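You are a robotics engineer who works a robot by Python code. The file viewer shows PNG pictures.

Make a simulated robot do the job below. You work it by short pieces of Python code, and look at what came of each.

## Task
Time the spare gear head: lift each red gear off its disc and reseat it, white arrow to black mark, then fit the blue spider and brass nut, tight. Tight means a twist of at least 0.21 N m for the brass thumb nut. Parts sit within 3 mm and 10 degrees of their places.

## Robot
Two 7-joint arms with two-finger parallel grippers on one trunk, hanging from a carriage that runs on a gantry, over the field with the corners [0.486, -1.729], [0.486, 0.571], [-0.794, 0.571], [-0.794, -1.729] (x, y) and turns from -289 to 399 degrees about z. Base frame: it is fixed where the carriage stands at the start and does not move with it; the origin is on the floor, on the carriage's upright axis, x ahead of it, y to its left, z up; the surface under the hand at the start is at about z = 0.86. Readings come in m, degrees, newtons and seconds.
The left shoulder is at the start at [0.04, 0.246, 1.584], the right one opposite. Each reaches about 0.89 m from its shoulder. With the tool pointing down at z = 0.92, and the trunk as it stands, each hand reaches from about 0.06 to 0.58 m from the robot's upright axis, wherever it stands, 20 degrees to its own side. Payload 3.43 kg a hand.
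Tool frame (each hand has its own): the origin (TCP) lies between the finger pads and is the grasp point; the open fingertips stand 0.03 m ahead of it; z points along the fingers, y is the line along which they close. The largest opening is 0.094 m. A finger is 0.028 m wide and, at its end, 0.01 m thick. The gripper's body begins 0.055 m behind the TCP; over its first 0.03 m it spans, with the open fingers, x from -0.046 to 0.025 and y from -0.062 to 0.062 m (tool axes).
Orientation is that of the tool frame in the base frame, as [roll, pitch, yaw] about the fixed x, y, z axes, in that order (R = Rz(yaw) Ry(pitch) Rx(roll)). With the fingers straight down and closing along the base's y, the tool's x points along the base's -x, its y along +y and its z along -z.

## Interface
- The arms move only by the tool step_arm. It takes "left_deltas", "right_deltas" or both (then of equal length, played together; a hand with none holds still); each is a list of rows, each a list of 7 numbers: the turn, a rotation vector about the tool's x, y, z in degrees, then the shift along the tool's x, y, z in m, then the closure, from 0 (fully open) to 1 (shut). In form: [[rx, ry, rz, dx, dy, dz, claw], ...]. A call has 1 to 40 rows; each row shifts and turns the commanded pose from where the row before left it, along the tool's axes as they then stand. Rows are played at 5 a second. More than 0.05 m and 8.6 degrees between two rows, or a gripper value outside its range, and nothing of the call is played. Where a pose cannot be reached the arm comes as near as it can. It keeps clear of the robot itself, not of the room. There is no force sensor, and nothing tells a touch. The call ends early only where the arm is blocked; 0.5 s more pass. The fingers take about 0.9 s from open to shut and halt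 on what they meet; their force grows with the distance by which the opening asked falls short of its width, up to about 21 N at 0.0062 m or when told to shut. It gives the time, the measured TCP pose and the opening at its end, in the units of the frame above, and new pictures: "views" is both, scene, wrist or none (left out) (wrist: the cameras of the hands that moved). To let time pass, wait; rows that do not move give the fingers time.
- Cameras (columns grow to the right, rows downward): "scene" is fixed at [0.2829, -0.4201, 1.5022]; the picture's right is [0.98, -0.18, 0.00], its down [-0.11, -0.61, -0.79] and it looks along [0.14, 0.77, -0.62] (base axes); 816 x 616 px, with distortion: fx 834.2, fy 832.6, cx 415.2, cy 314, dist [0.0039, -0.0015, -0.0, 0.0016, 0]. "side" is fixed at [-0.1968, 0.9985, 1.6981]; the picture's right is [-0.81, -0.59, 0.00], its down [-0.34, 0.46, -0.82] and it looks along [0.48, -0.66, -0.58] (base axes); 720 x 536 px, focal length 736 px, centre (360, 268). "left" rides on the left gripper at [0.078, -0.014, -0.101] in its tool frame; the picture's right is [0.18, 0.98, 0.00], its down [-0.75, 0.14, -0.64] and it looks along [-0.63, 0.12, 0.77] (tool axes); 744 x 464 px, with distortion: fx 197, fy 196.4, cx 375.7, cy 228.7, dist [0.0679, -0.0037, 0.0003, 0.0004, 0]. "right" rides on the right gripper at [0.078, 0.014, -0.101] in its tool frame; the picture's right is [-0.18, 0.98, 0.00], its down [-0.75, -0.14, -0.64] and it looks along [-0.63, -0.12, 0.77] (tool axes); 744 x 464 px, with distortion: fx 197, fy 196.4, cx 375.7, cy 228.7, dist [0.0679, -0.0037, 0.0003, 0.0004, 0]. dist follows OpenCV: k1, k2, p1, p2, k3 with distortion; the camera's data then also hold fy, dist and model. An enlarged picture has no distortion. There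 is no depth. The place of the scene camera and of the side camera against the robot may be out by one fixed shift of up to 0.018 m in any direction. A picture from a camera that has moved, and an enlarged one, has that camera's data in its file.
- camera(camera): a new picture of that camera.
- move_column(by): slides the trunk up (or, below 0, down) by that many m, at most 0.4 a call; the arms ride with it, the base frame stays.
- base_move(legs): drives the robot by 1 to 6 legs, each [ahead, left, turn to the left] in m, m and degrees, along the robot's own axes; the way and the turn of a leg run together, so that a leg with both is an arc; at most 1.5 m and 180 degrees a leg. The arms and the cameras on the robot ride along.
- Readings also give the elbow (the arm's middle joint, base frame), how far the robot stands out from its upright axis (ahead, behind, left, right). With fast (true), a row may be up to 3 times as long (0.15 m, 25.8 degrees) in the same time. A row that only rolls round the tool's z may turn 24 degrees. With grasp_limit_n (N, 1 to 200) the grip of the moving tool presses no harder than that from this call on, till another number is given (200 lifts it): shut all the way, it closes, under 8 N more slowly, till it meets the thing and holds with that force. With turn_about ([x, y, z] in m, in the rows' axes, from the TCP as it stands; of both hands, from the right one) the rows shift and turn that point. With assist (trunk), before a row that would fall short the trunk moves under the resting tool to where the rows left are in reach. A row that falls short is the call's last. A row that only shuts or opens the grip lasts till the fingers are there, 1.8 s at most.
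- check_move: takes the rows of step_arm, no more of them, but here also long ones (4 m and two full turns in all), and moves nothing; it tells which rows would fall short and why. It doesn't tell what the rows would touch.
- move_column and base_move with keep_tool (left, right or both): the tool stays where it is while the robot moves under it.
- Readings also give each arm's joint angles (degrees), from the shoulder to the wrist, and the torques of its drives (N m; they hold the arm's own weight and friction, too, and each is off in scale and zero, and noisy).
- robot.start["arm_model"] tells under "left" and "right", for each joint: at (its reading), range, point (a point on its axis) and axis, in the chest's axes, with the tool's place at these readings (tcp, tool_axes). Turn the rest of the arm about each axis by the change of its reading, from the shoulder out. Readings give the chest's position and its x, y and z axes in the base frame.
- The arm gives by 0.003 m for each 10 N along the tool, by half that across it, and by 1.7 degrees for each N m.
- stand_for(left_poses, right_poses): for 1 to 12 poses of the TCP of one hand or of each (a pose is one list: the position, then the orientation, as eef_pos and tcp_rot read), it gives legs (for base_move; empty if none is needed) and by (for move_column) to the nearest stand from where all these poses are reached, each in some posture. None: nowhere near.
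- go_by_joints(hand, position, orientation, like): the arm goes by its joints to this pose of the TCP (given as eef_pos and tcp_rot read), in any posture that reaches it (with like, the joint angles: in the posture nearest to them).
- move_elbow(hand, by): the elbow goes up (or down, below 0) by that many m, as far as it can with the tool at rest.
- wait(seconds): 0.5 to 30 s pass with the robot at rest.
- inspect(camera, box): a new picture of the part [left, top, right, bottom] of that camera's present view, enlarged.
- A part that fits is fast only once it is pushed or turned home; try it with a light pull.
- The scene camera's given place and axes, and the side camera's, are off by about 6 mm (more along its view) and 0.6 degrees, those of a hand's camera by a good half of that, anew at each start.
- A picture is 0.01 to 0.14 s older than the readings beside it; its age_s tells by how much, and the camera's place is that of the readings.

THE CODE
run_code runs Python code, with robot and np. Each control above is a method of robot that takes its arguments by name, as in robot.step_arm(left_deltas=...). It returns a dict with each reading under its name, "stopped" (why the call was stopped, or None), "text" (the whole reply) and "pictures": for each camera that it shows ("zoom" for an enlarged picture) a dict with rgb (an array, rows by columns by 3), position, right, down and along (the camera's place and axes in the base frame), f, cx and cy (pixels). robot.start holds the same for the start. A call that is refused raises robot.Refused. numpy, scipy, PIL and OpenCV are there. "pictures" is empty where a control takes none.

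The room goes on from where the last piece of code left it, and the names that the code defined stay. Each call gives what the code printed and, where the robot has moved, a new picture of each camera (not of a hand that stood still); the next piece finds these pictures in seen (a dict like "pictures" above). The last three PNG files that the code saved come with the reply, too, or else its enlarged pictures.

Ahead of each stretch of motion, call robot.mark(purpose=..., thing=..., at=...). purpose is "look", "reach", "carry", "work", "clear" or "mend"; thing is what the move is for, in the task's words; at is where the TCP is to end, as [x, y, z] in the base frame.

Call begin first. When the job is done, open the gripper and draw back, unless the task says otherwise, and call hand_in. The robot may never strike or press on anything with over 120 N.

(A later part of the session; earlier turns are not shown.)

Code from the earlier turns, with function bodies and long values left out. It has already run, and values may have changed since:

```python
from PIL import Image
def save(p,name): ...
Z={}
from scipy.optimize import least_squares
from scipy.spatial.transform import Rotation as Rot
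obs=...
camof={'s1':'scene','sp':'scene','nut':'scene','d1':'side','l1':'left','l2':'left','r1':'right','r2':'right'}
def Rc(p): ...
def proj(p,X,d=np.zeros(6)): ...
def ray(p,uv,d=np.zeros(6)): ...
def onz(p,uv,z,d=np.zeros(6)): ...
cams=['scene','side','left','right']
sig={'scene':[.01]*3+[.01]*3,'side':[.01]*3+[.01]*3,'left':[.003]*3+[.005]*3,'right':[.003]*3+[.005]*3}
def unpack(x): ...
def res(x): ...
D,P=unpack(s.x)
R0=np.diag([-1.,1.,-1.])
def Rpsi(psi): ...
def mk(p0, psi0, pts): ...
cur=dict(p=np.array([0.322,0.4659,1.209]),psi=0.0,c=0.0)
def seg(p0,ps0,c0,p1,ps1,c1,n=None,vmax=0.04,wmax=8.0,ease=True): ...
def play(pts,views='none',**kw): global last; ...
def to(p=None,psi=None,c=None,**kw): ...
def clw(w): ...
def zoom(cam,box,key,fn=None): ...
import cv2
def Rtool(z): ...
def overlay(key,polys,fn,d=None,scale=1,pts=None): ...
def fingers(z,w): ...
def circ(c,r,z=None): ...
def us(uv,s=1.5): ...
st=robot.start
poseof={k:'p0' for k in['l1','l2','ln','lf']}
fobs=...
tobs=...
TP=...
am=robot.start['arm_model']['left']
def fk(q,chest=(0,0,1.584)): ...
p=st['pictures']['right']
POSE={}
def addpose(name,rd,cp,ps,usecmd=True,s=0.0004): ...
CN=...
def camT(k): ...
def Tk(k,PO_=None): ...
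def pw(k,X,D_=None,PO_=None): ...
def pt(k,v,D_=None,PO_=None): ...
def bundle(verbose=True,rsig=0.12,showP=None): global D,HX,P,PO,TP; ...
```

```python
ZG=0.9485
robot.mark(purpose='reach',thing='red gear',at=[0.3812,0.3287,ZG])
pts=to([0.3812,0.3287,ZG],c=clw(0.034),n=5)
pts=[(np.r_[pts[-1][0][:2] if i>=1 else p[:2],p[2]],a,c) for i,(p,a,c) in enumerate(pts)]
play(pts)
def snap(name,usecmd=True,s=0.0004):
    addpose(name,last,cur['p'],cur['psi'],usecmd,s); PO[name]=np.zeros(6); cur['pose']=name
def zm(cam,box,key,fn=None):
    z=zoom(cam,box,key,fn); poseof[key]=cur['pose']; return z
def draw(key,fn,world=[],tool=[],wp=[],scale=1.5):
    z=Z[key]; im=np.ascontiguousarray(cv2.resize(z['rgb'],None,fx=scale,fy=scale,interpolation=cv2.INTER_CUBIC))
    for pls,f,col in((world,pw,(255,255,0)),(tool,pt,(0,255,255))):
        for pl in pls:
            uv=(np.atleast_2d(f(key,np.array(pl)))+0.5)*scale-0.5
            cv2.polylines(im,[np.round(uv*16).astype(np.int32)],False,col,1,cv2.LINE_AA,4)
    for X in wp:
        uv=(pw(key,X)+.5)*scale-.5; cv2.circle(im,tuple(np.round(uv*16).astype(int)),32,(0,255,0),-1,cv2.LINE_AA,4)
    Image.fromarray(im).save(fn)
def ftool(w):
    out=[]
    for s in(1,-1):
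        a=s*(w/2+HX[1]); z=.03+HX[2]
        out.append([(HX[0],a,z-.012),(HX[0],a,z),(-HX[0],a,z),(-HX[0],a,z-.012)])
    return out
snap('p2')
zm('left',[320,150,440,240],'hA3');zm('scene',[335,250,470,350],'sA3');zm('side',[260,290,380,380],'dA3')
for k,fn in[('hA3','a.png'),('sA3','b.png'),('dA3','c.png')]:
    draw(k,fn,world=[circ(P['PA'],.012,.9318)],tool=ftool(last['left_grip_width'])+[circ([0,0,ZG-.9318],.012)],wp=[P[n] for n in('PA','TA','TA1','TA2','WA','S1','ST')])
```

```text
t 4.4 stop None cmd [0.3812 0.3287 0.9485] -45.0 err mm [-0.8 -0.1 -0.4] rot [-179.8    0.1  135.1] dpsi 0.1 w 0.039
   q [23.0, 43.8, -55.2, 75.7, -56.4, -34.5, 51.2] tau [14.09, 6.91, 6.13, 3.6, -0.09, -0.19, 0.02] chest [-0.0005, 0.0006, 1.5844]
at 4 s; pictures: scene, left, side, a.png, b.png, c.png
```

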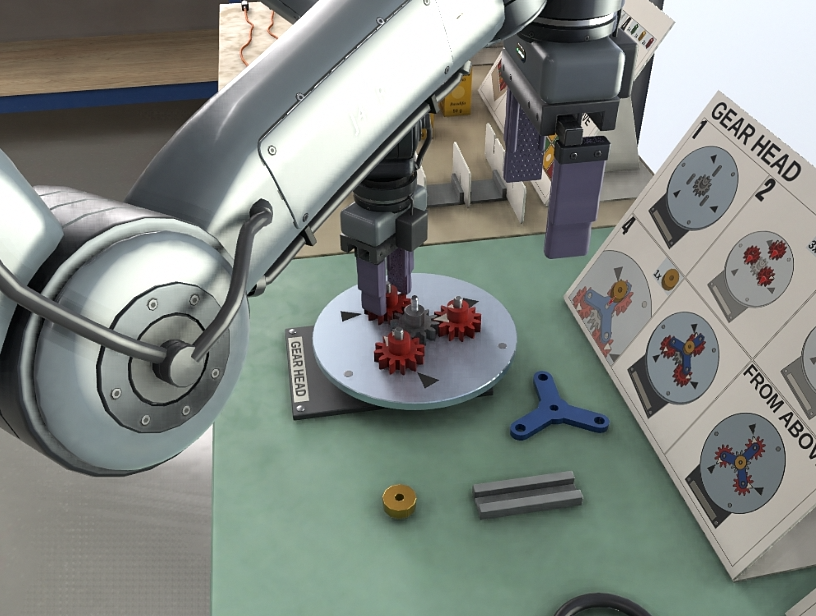

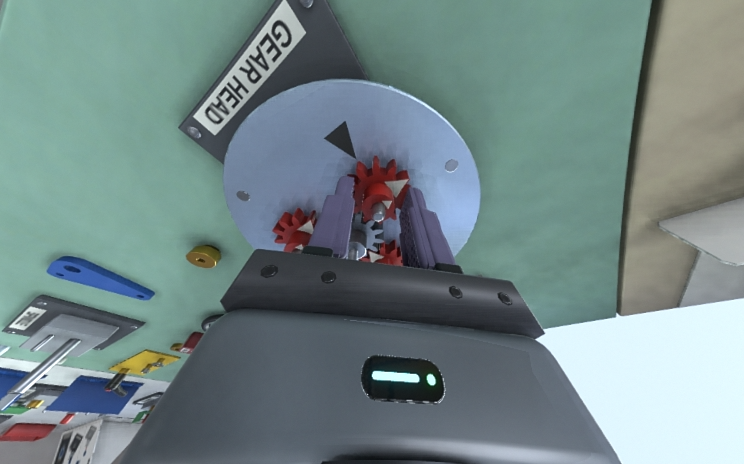

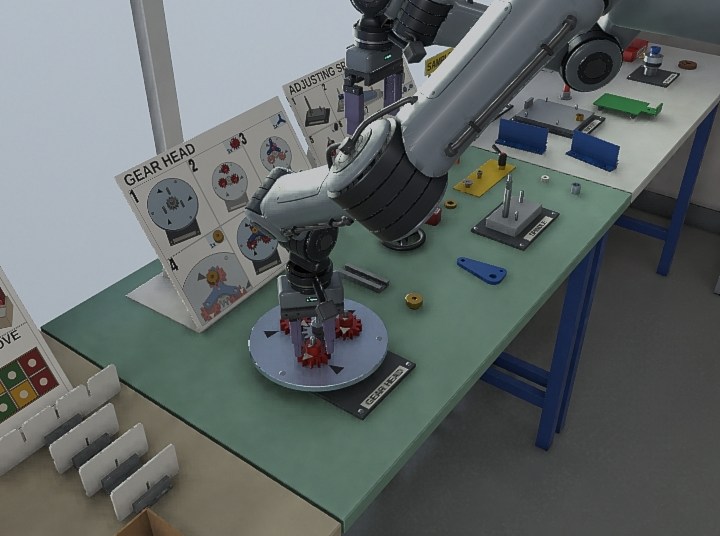

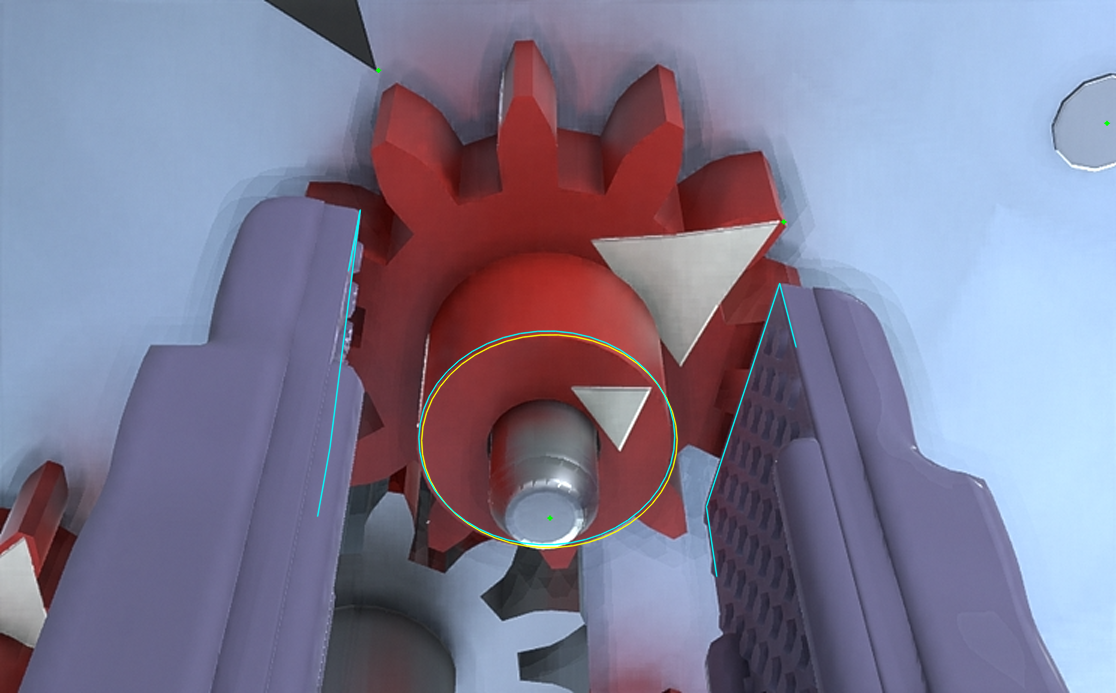

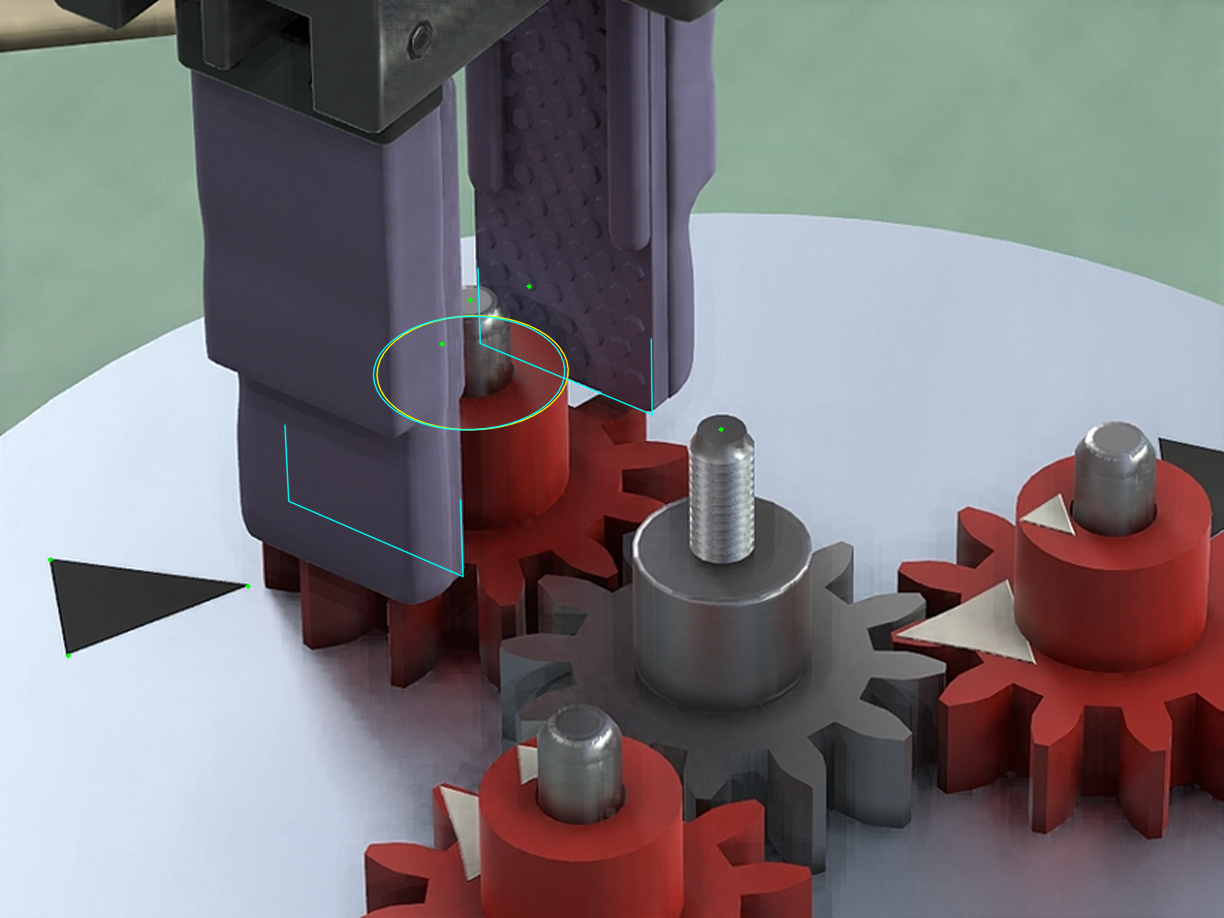

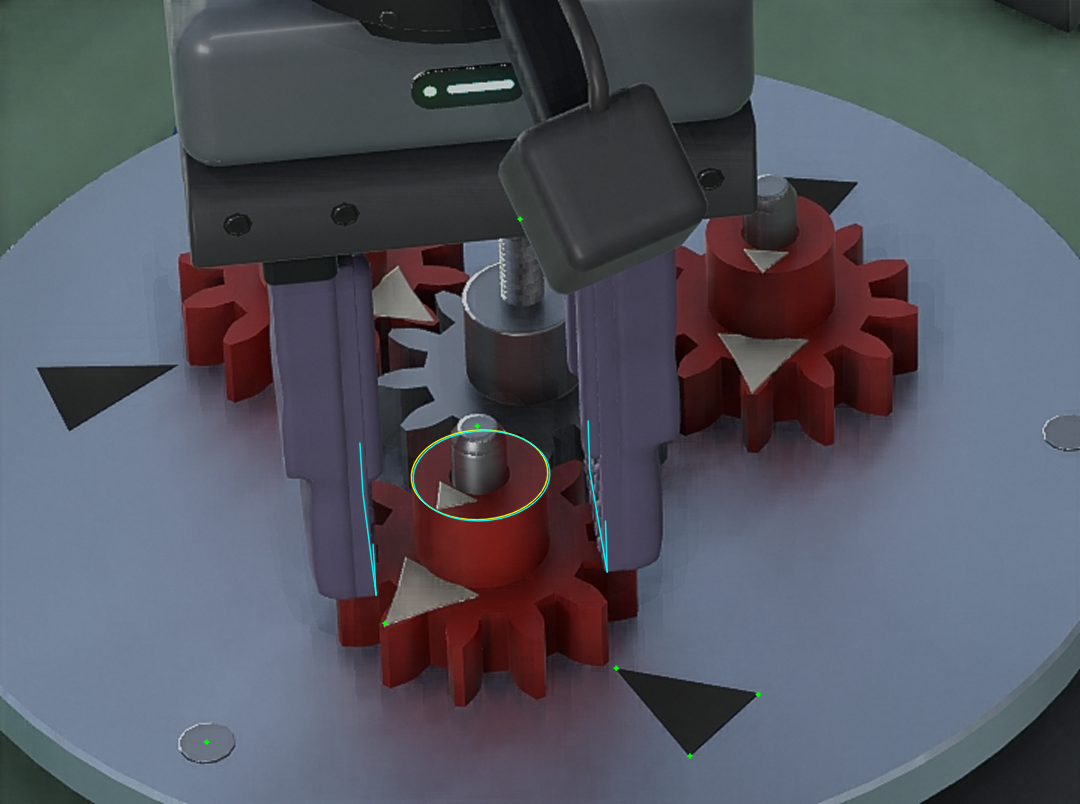

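```python
obs['hA3']={k:us(v) for k,v in dict(TA=(376,70),WA=(780,222),PA=(545,519)).items()}
fobs+= [('sA3',-1,1,.039,us((652,415))),('hA3',1,1,.039,us((780,284))),('hA3',1,-1,.039,us((361,210)))]
tobs+= [('dA3','g3',us((237,224))),('dA3','g2',us((345,214))),('dA3','g0',us((711,179)))]
pA=np.array([0.3812,0.3287])
robot.mark(purpose='reach',thing='red gear',at=[*pA,ZG])
play([(cur['p'],cur['psi'],1.0)])
def lift_turn(xy,dpsi,h=0.046):
    ps=cur['psi'];z0=cur['p'][2];p0=cur['p'][:2].copy()
    pts=[(np.r_[p0,z0+dz],ps,1.0) for dz in(0.003,0.011,0.022,0.034,0.043,h)]
    n=int(np.ceil(abs(dpsi)/22*1.3))
    for i in range(1,n+1):
        t=i/n; s=0.55*t*t*(3-2*t)+0.45*t
        pts.append((np.r_[p0,z0+h],ps+dpsi*s,1.0))
    return pts
if 0.019<last['left_grip_width']<0.026:
    robot.mark(purpose='carry',thing='red gear',at=[*pA,ZG+0.046])
    play(lift_turn(pA,90))
    snap('p3')
    zm('left',[310,130,450,235],'hA4');zm('scene',[335,230,470,340],'sA4');zm('side',[255,280,375,380],'dA4')
    for k,fn in[('hA4','a.png'),('sA4','b.png'),('dA4','c.png')]:
        draw(k,fn,world=[circ(P['PA'],.012,.9318+.046)],tool=ftool(last['left_grip_width'])+[circ([0,0,ZG-.9318],.012)],wp=[P[n] for n in('PA','TA','TA1','TA2','S1','ST','PB','PC')])
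```

```text
t 5.0 stop None cmd [0.3812 0.3287 0.9485] -45.0 err mm [-0.8 -0.1 -0.5] rot [-179.8    0.1  135.1] dpsi 0.1 w 0.0225
   q [23.0, 43.8, -55.2, 75.6, -56.4, -34.5, 51.2] tau [14.29, 7.03, 5.72, 3.89, -0.17, -0.14, 0.02] chest [-0.0005, 0.0006, 1.5844]
t 7.8 stop None cmd [0.3812 0.3287 0.9945] 45.0 err mm [ 0.1 -0.6 -0.1] rot [-180.     0.1 -134.8] dpsi 0.2 w 0.0225
   q [12.8, 40.8, -32.4, 83.2, -69.8, -45.5, 140.0] tau [13.06, 7.93, 5.81, 5.33, -0.22, -0.15, 0.03] chest [-0.0005, 0.0006, 1.5844]
at 8 s; pictures: scene, left, side, a.png, b.png, c.png
```

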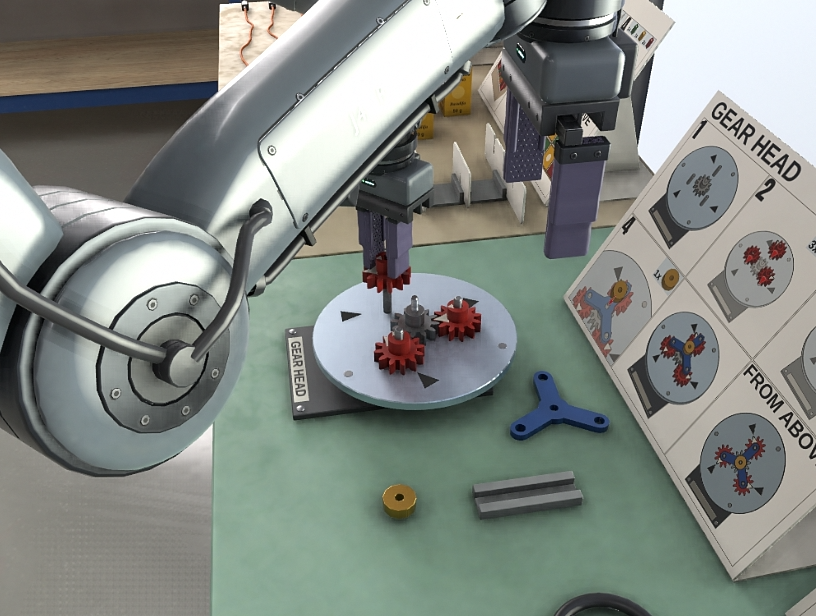

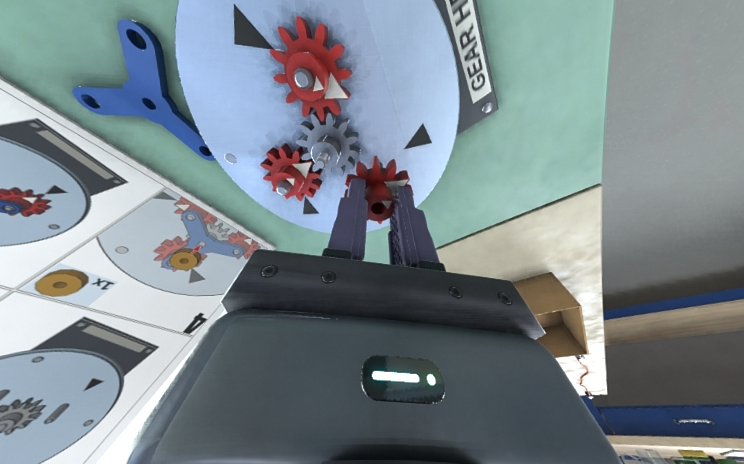

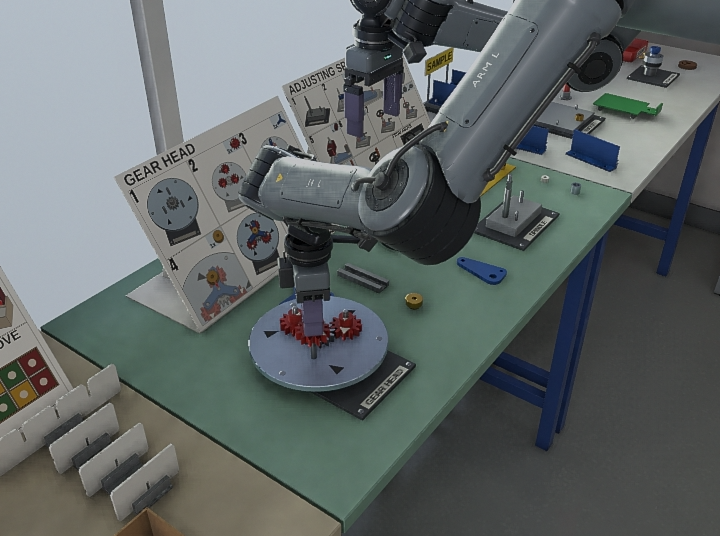

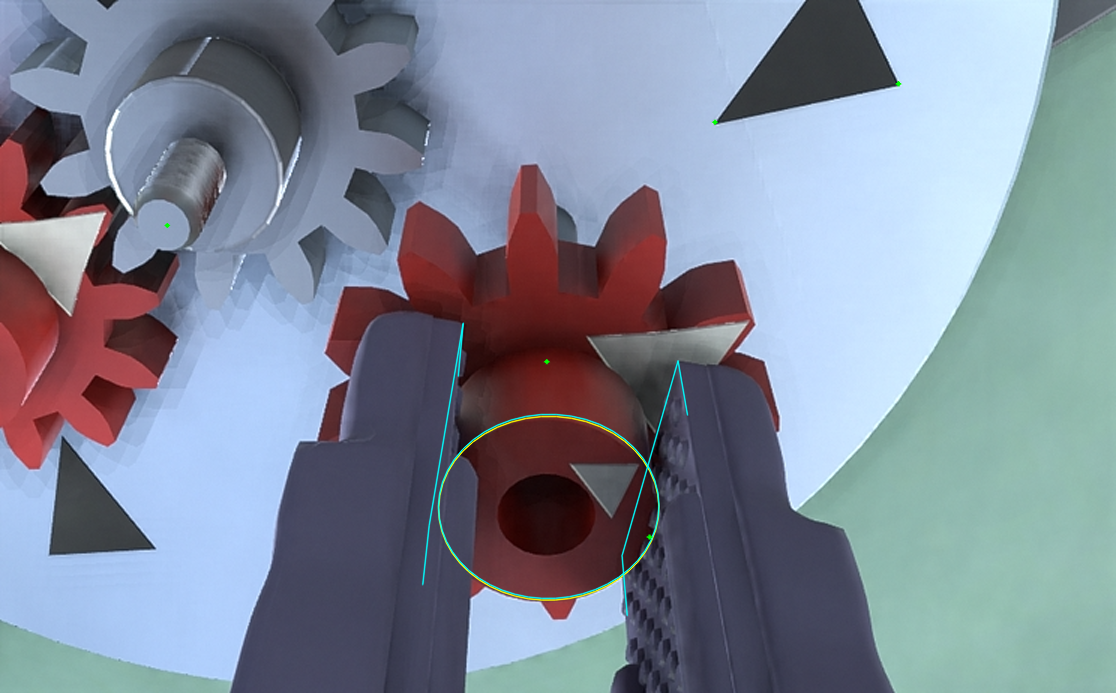

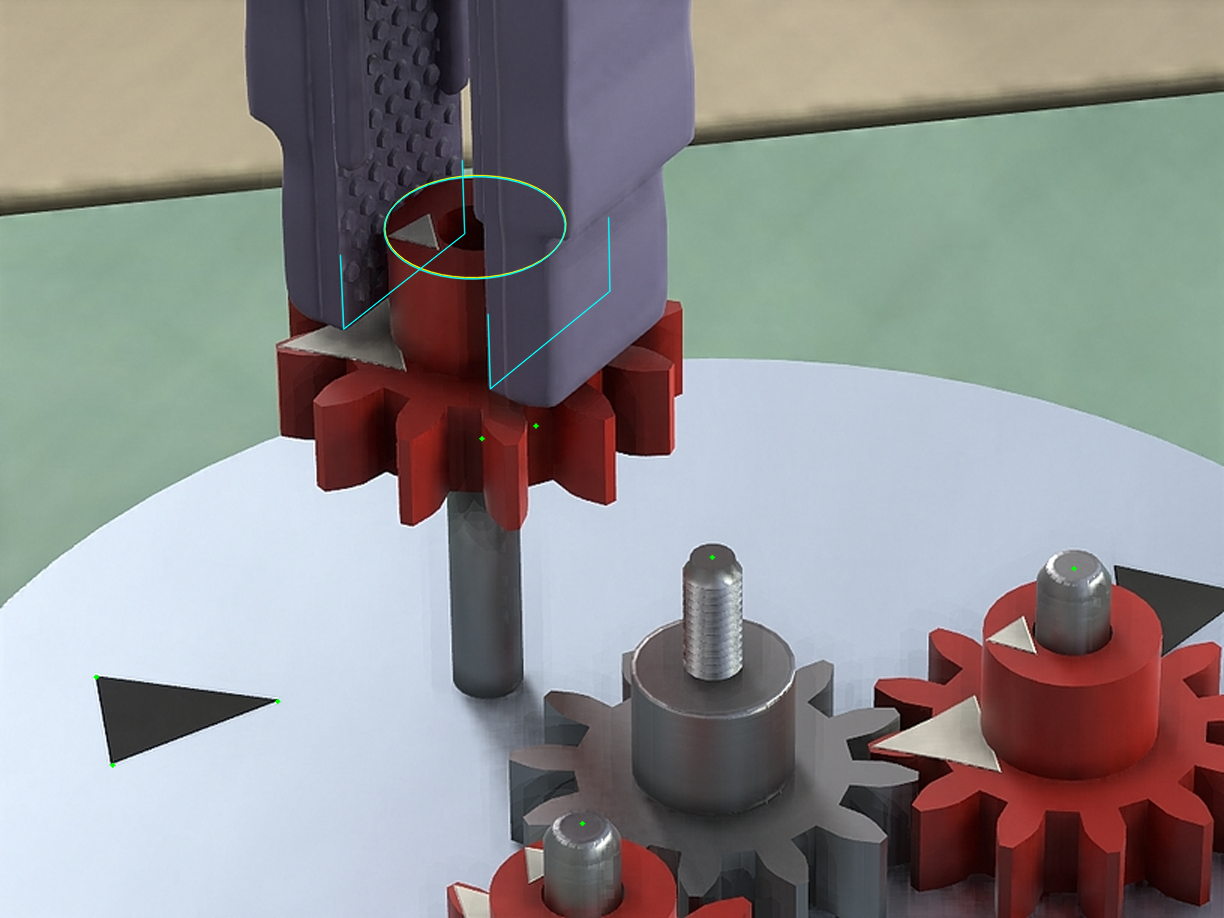

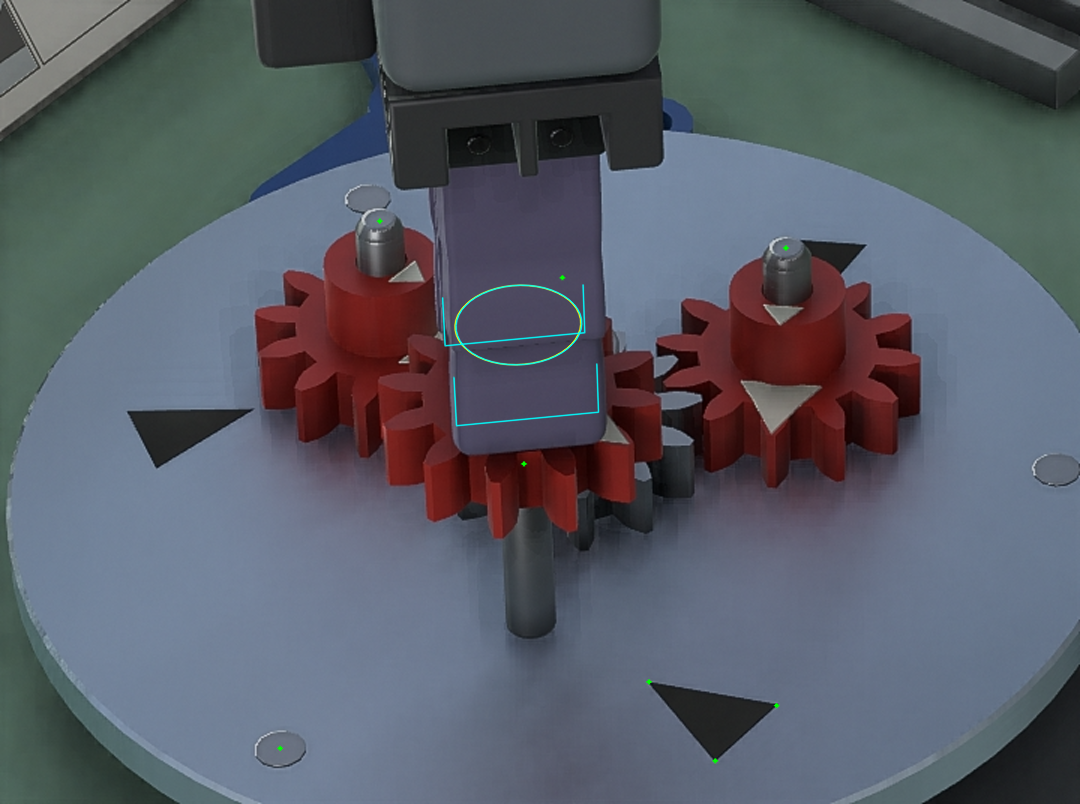

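```python
zm('left',[60,0,240,180],'hSp');zm('left',[215,0,375,215],'hC4');zm('left',[230,110,380,225],'hB4')
def lower(xy,dzs):
    return [(np.r_[xy,ZG+dz],cur['psi'],1.0) for dz in dzs]
robot.mark(purpose='carry',thing='red gear',at=[*pA,ZG])
play(lower(pA,[0.043,0.040,0.036,0.029,0.021]))
if abs(last['left_eef_pos'][2]-cur['p'][2])<0.002:
    play(lower(pA,[0.016,0.0125,0.009,0.004,0.0,-0.0005]))
snap('p4')
zm('left',[310,130,450,235],'hA5');zm('scene',[335,250,470,360],'sA5')
for k,fn in[('hA5','a.png'),('sA5','b.png')]:
    draw(k,fn,world=[circ(P['PA'],.012,.9318)],tool=ftool(last['left_grip_width']),wp=[P[n] for n in('PA','TA','TA1','TA2','S1','ST','PB','PC','WB','WC')])
draw('hSp','c.png',wp=[P[n] for n in('H0','H1','H2','H3','S2')])
```

```text
t 9.2 stop None cmd [0.3812 0.3287 0.9695] 45.0 err mm [-0.5  0.7 -0.3] rot [-180.    0. -135.] dpsi 0.0 w 0.0225
   q [12.7, 39.4, -34.2, 78.8, -63.9, -44.9, 134.4] tau [13.03, 7.51, 5.64, 5.47, -0.03, -0.26, 0.05] chest [-0.0005, 0.0006, 1.5845]
t 10.6 stop None cmd [0.3812 0.3287 0.948 ] 45.0 err mm [-0.3 -1.1 -0.2] rot [-179.7   -0.1 -135.1] dpsi -0.1 w 0.0225
   q [12.8, 38.2, -35.7, 75.1, -59.4, -44.0, 130.3] tau [12.68, 7.38, 5.3, 3.94, 0.08, -0.2, -0.03] chest [-0.0005, 0.0006, 1.5845]
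at 11 s; pictures: scene, left, side, a.png, b.png, c.png
```

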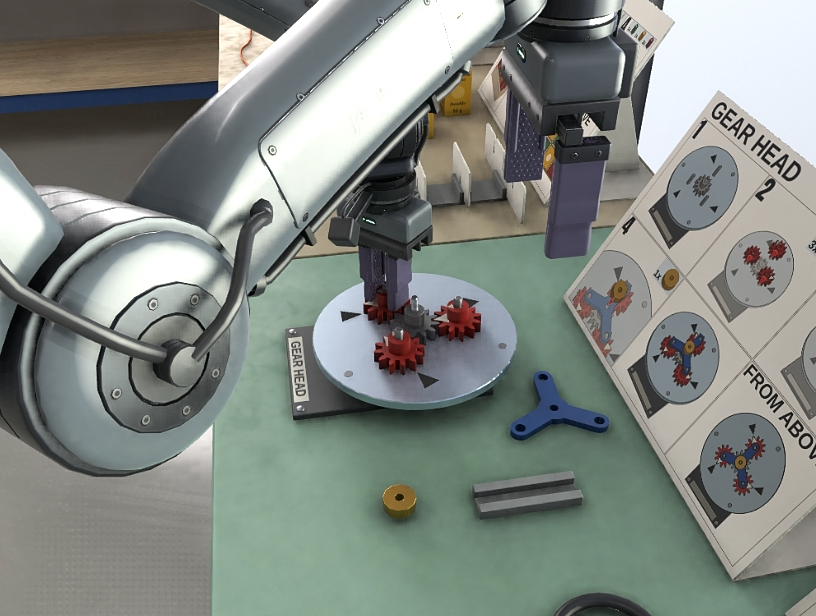

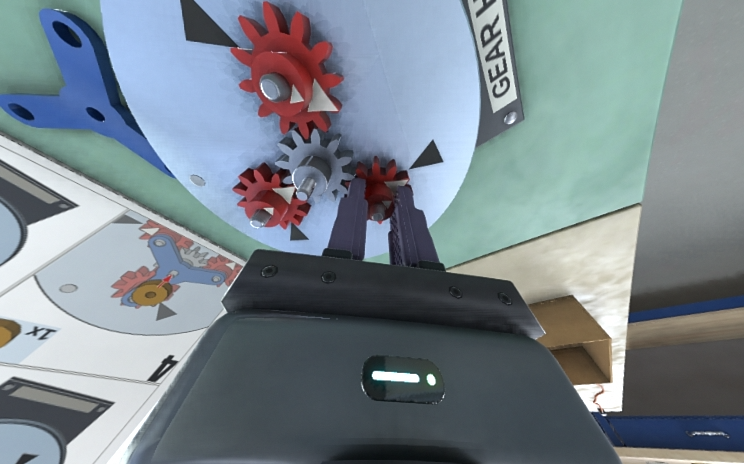

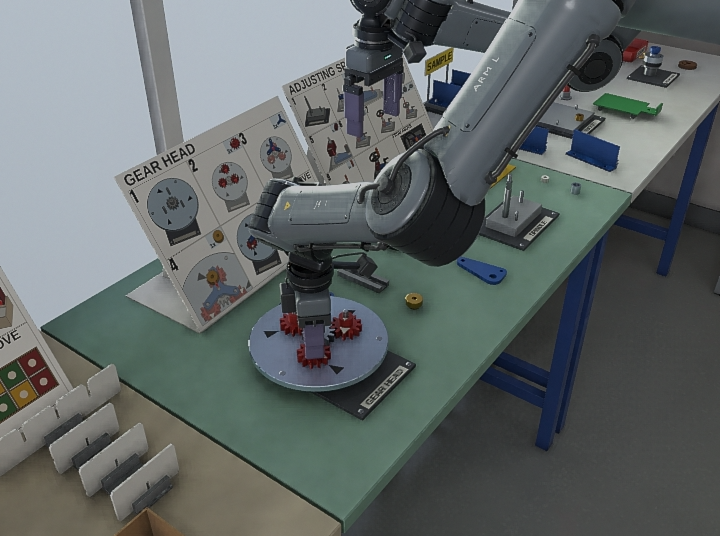

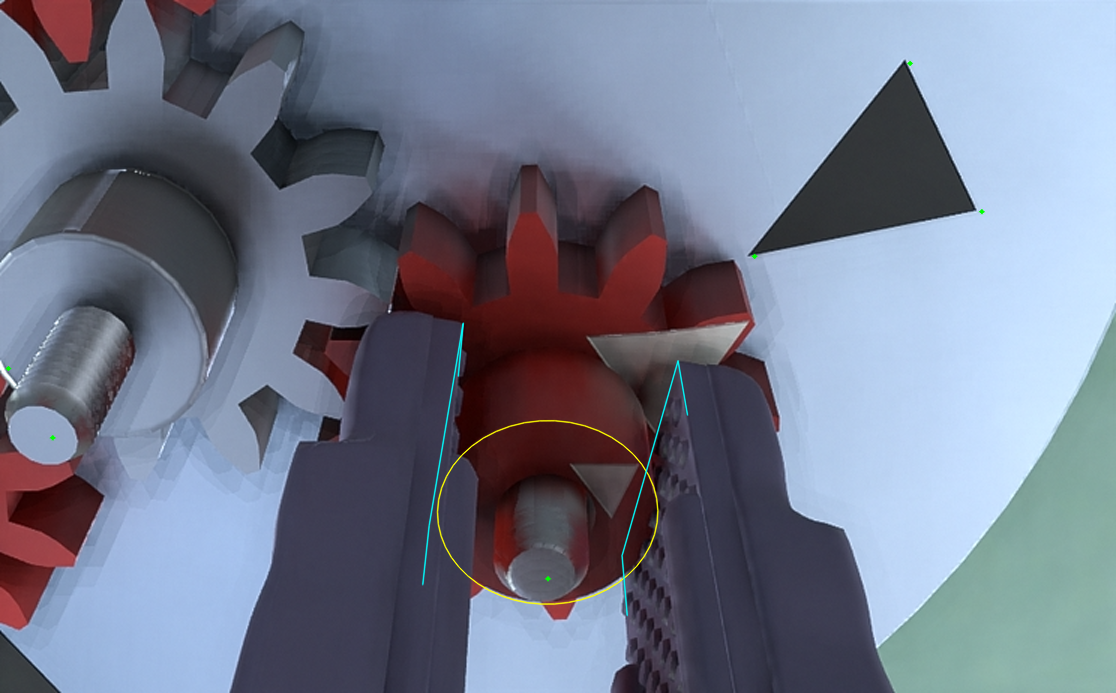

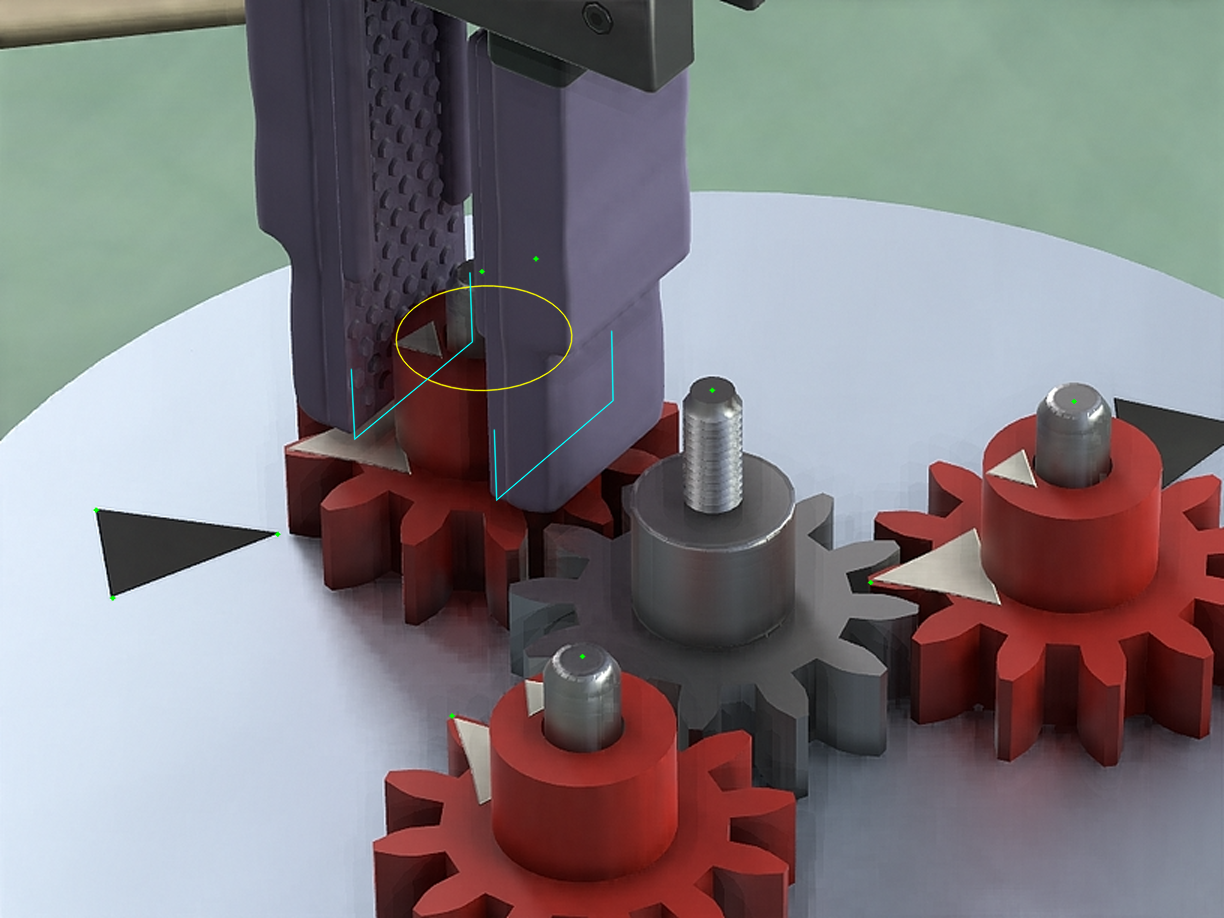

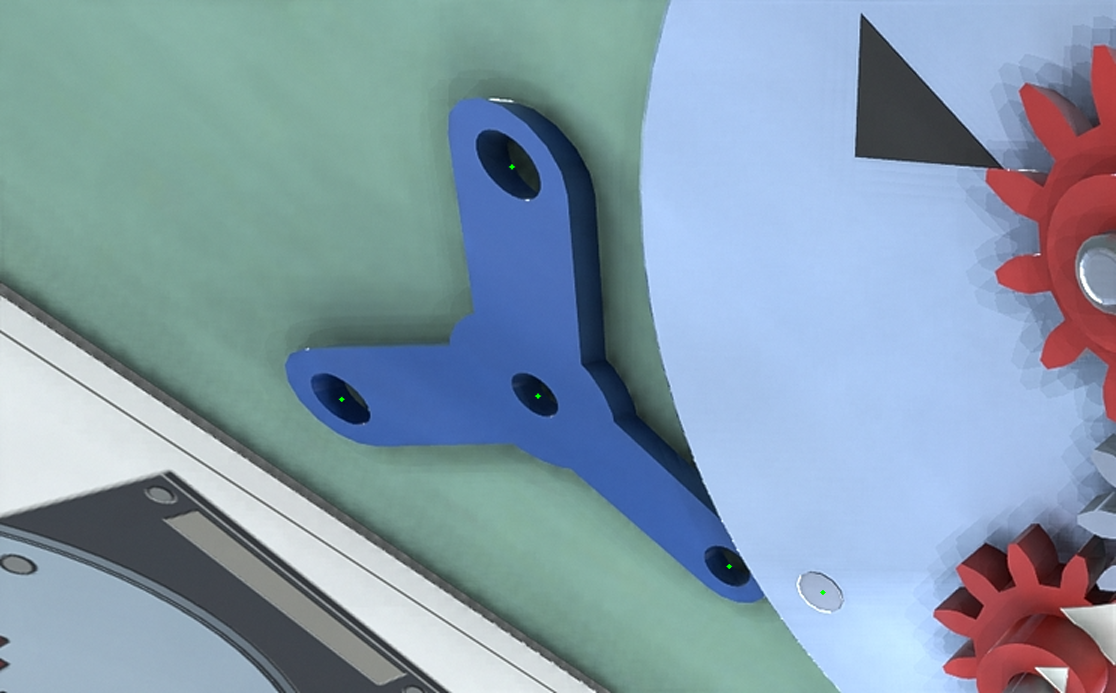

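```python
obs['hA4']={k:us(v) for k,v in dict(TA=(714,124),TA1=(897,85),ST=(164,225),TB1=(50,554),TB2=(155,548)).items()}
obs['hSp']={k:us(v) for k,v in dict(H1=(508,164),H0=(535,394),H3=(341,399),H2=(727,566),S2=(820,592),TC1=(861,13),TC2=(856,157)).items()}
obs['hA5']={k:us(v) for k,v in dict(TA=(749,256),TA1=(976,210),TA2=(906,61),ST=(44,435),PA=(542,574)).items()}
fobs+=[('sA4',1,1,.0225,us((343,330))),('hA4',1,1,.0225,us((679,362))),('hA4',1,-1,.0225,us((463,323)))]
bundle(showP=['PA','PB','PC','ST','H0','H1','H2','H3','N'])
from scipy.interpolate import PchipInterpolator
def hop(p1,ps1,ztop,c,nmin=0):
    # up, over and down in one flowing arc
    p0=cur['p'].copy();p1=np.array(p1,float);ps0=cur['psi']
    d=np.linalg.norm((p1-p0)[:2]); n=max(int(np.ceil(1.5*d/0.042)),int(np.ceil(1.35*abs(ps1-ps0)/8.3)),nmin,3)
    up=[(np.r_[p0[:2],p0[2]+(ztop-0.006-p0[2])*f],ps0,c) for f in(0.2,0.62,1.0)]
    mid=[]
    for i in range(1,n+1):
        t=i/n;s=t*t*(3-2*t);s2=.7*s+.3*t
        mid.append((np.r_[p0[:2]+(p1-p0)[:2]*s,ztop-0.006*(1-np.sin(np.pi*t))],ps0+(ps1-ps0)*s2,c))
    dn=[(np.r_[p1[:2],ztop-0.006+(p1[2]-ztop+0.006)*f],ps1,c) for f in(0.3,0.62,0.88,1.0)]
    return up+mid+dn
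CO=clw(0.037)
robot.mark(purpose='clear',thing='red gear',at=[*pA,0.99])
play([(cur['p'],cur['psi'],CO)])
pB=P['PB'][:2].copy()
robot.mark(purpose='reach',thing='red gear',at=[*pB,ZG])
play(hop([*pB,ZG],15,0.996,CO))
snap('p5')
zm('left',[290,100,470,235],'hB5');zm('scene',[335,250,500,375],'sB5');zm('side',[255,285,375,385],'dB5')
for k,fn in[('hB5','a.png'),('sB5','b.png'),('dB5','c.png')]:
    draw(k,fn,world=[circ(P['PB'],.012,.9315)],tool=ftool(last['left_grip_width'])+[circ([0,0,ZG-.9315],.012)],wp=[P[n] for n in('PA','TA','TA1','TA2','S1','ST','PB','PC','WB','WC','TB1','TB2')])
```

```text
s1 {'PB': [-0.5, 2.1]}
l2 {'PC': [-2.2, 0.7]}
r1 {'PC': [2.6, -0.6], 'PA': [1.0, 3.4], 'S2': [0.2, 2.2]}
scene [-1.1777  9.7931 -4.136 ] [0.045  0.418  0.0488]
side [4.0355 2.4147 4.1736] [-0.0936  0.0065  0.1719]
left [-1.7616 -0.0024 -4.1223] [0.1039 0.0516 0.2148]
right [ 3.9887 -0.6225 -4.409 ] [-0.1133  0.1711  0.0072]
p0 [-0.0362 -0.1437  0.0356] [ 0.0284  0.022  -0.0532]
p1 [ 0.0949 -0.1118  0.1094] [-0.0176 -0.0883 -0.0126]
p2 [ 0.2952  0.0913 -0.1165] [-0.0357  0.0135 -0.0047]
p3 [-0.0474 -0.0887 -0.1783] [-0.0248  0.0168  0.0398]
p4 [-0.266   0.2728  0.1335] [0.0028 0.0291 0.0041]
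[0.0136 0.0009 0.0001] 39.75875966659475
PA [0.3813 0.3284 0.9429]
PB [0.4543 0.2863 0.9423]
PC [0.3814 0.2444 0.943 ]
ST [0.4056 0.2864 0.9508]
H0 [0.5361 0.1736 0.8679]
H1 [0.4927 0.1515 0.868 ]
H2 [0.5387 0.2223 0.8679]
H3 [0.5771 0.1471 0.8678]
N [0.3532 0.0755 0.8781]
t 11.3 stop None cmd [0.3812 0.3287 0.948 ] 45.0 err mm [-0.2 -0.1 -2.1] rot [-179.7    0.  -135. ] dpsi 0.0 w 0.0373
   q [12.8, 38.1, -35.7, 74.8, -59.2, -44.0, 130.1] tau [13.86, 6.52, 5.11, 5.19, -0.11, -0.18, 0.01] chest [-0.0005, 0.0006, 1.5844]
t 14.2 stop None cmd [0.4543 0.2863 0.9485] 15 err mm [1.  0.4 0. ] rot [ 179.9   -0.1 -164.8] dpsi 0.2 w 0.0373
   q [28.0, 29.4, -45.3, 58.6, -59.5, -41.9, 100.7] tau [17.38, 4.38, 5.09, 4.69, 0.0, -0.15, -0.05] chest [-0.0005, 0.0006, 1.5845]
at 14 s; pictures: scene, left, side, a.png, b.png, c.png
```

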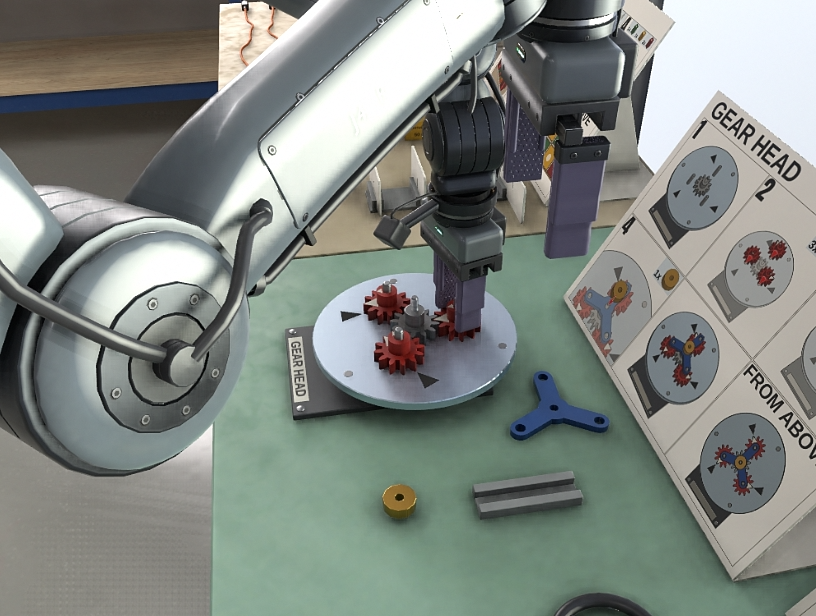

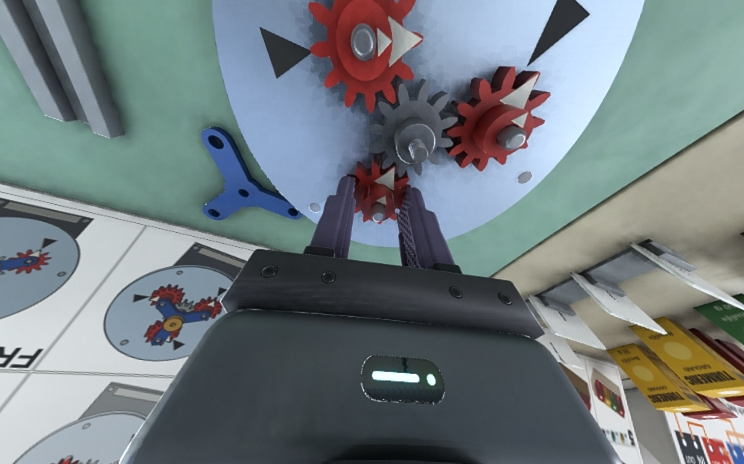

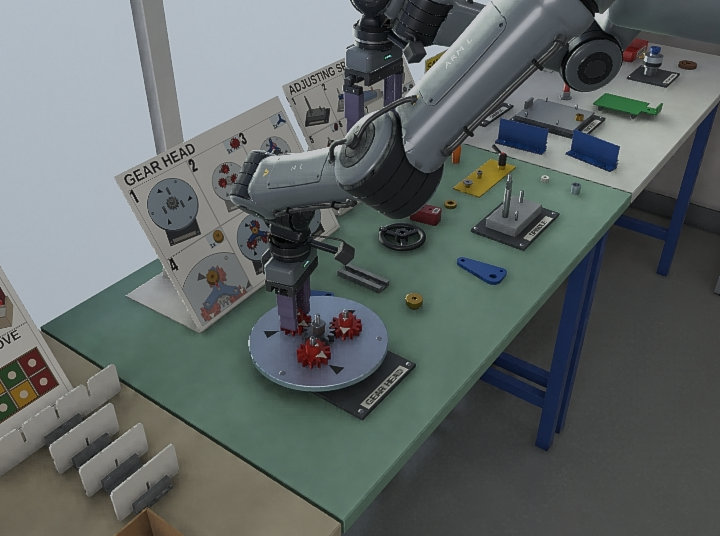

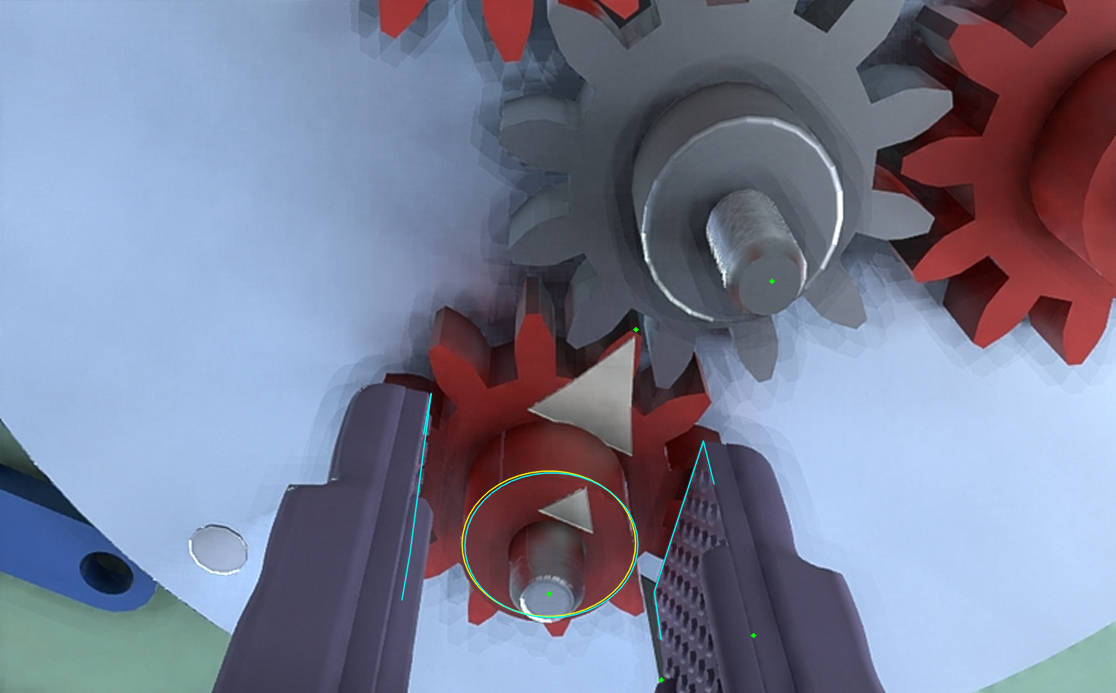

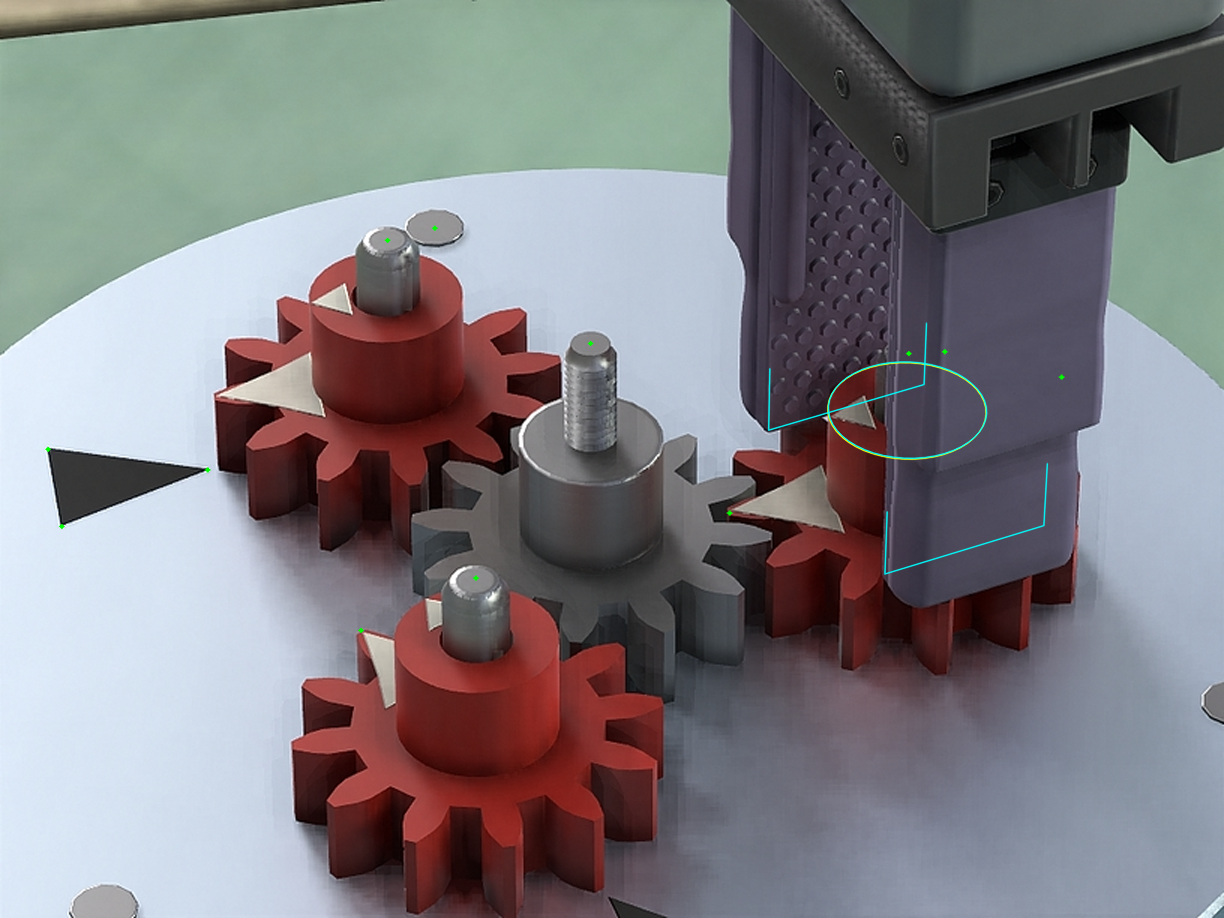

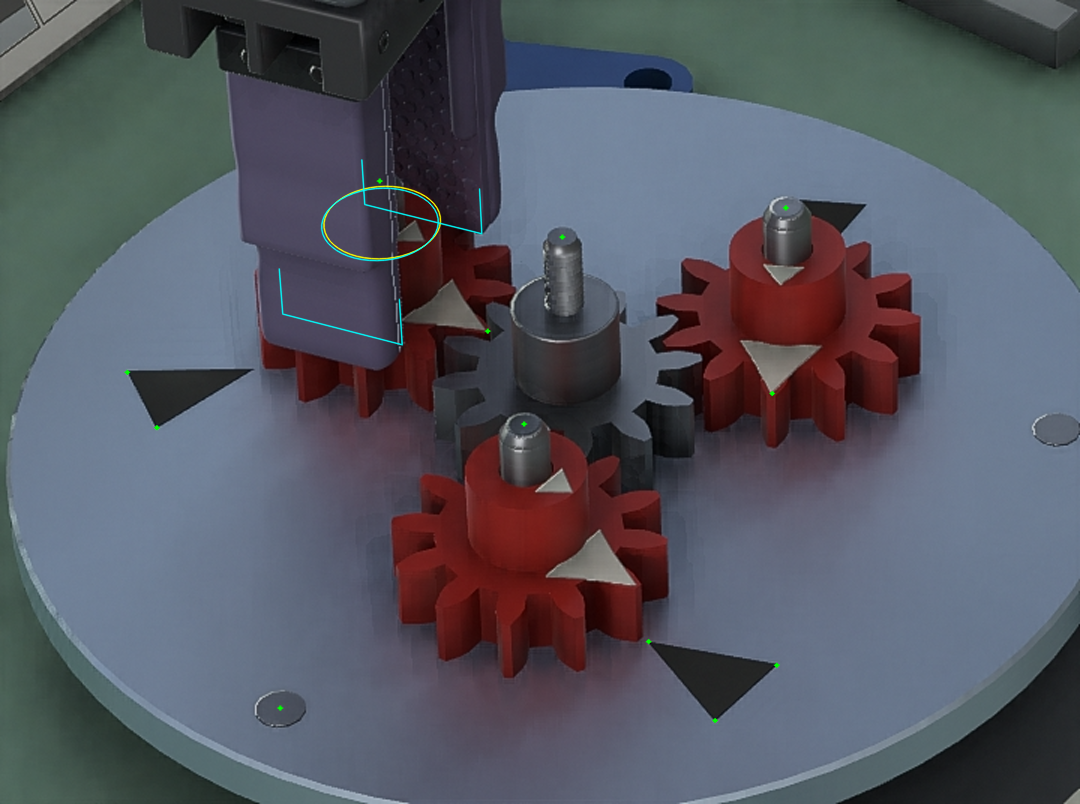

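```python
obs['hB5']={k:us(v) for k,v in dict(ST=(768,285),PB=(546,600),S2=(218,549),H2=(106,572),WB=(634,337)).items()}
zm('left',[240,0,600,200],'hB5w')
play([(cur['p'],cur['psi'],1.0)])
if 0.019<last['left_grip_width']<0.026:
    robot.mark(purpose='carry',thing='red gear',at=[*pB,ZG+0.046])
    play(lift_turn(pB,-120))
    snap('p6')
    zm('left',[310,130,450,235],'hB6');zm('scene',[385,230,520,350],'sB6');zm('side',[240,265,360,365],'dB6')
    for k,fn in[('hB6','a.png'),('sB6','b.png'),('dB6','c.png')]:
        draw(k,fn,world=[circ(P['PB'],.012,.9318+.046),circ(P['PB'],.028,.902+.046)],tool=ftool(last['left_grip_width'])+[circ([0,0,ZG-.9318],.012)],wp=[P[n] for n in('PA','TB1','TB2','S1','S2','ST','PB','PC')])
```

```text
t 14.9 stop None cmd [0.4543 0.2863 0.9485] 15 err mm [ 0.9  0.3 -0.1] rot [ 179.9   -0.1 -164.8] dpsi 0.2 w 0.0227
   q [28.0, 29.4, -45.3, 58.6, -59.5, -41.9, 100.7] tau [18.06, 4.24, 4.87, 4.94, -0.15, -0.19, 0.04] chest [-0.0005, 0.0006, 1.5844]
t 18.2 stop None cmd [0.4543 0.2863 0.9945] -105.0 err mm [ 0.2 -0.8 -1.6] rot [180.   -0.2  75.1] dpsi 0.1 w 0.0227
   q [42.5, 38.6, -71.7, 70.9, -63.0, -28.3, 4.5] tau [18.77, 4.76, 7.07, 3.23, 0.0, -0.28, 0.04] chest [-0.0002, 0.0003, 1.5818]
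at 18 s; pictures: scene, left, side, a.png, b.png, c.png
```

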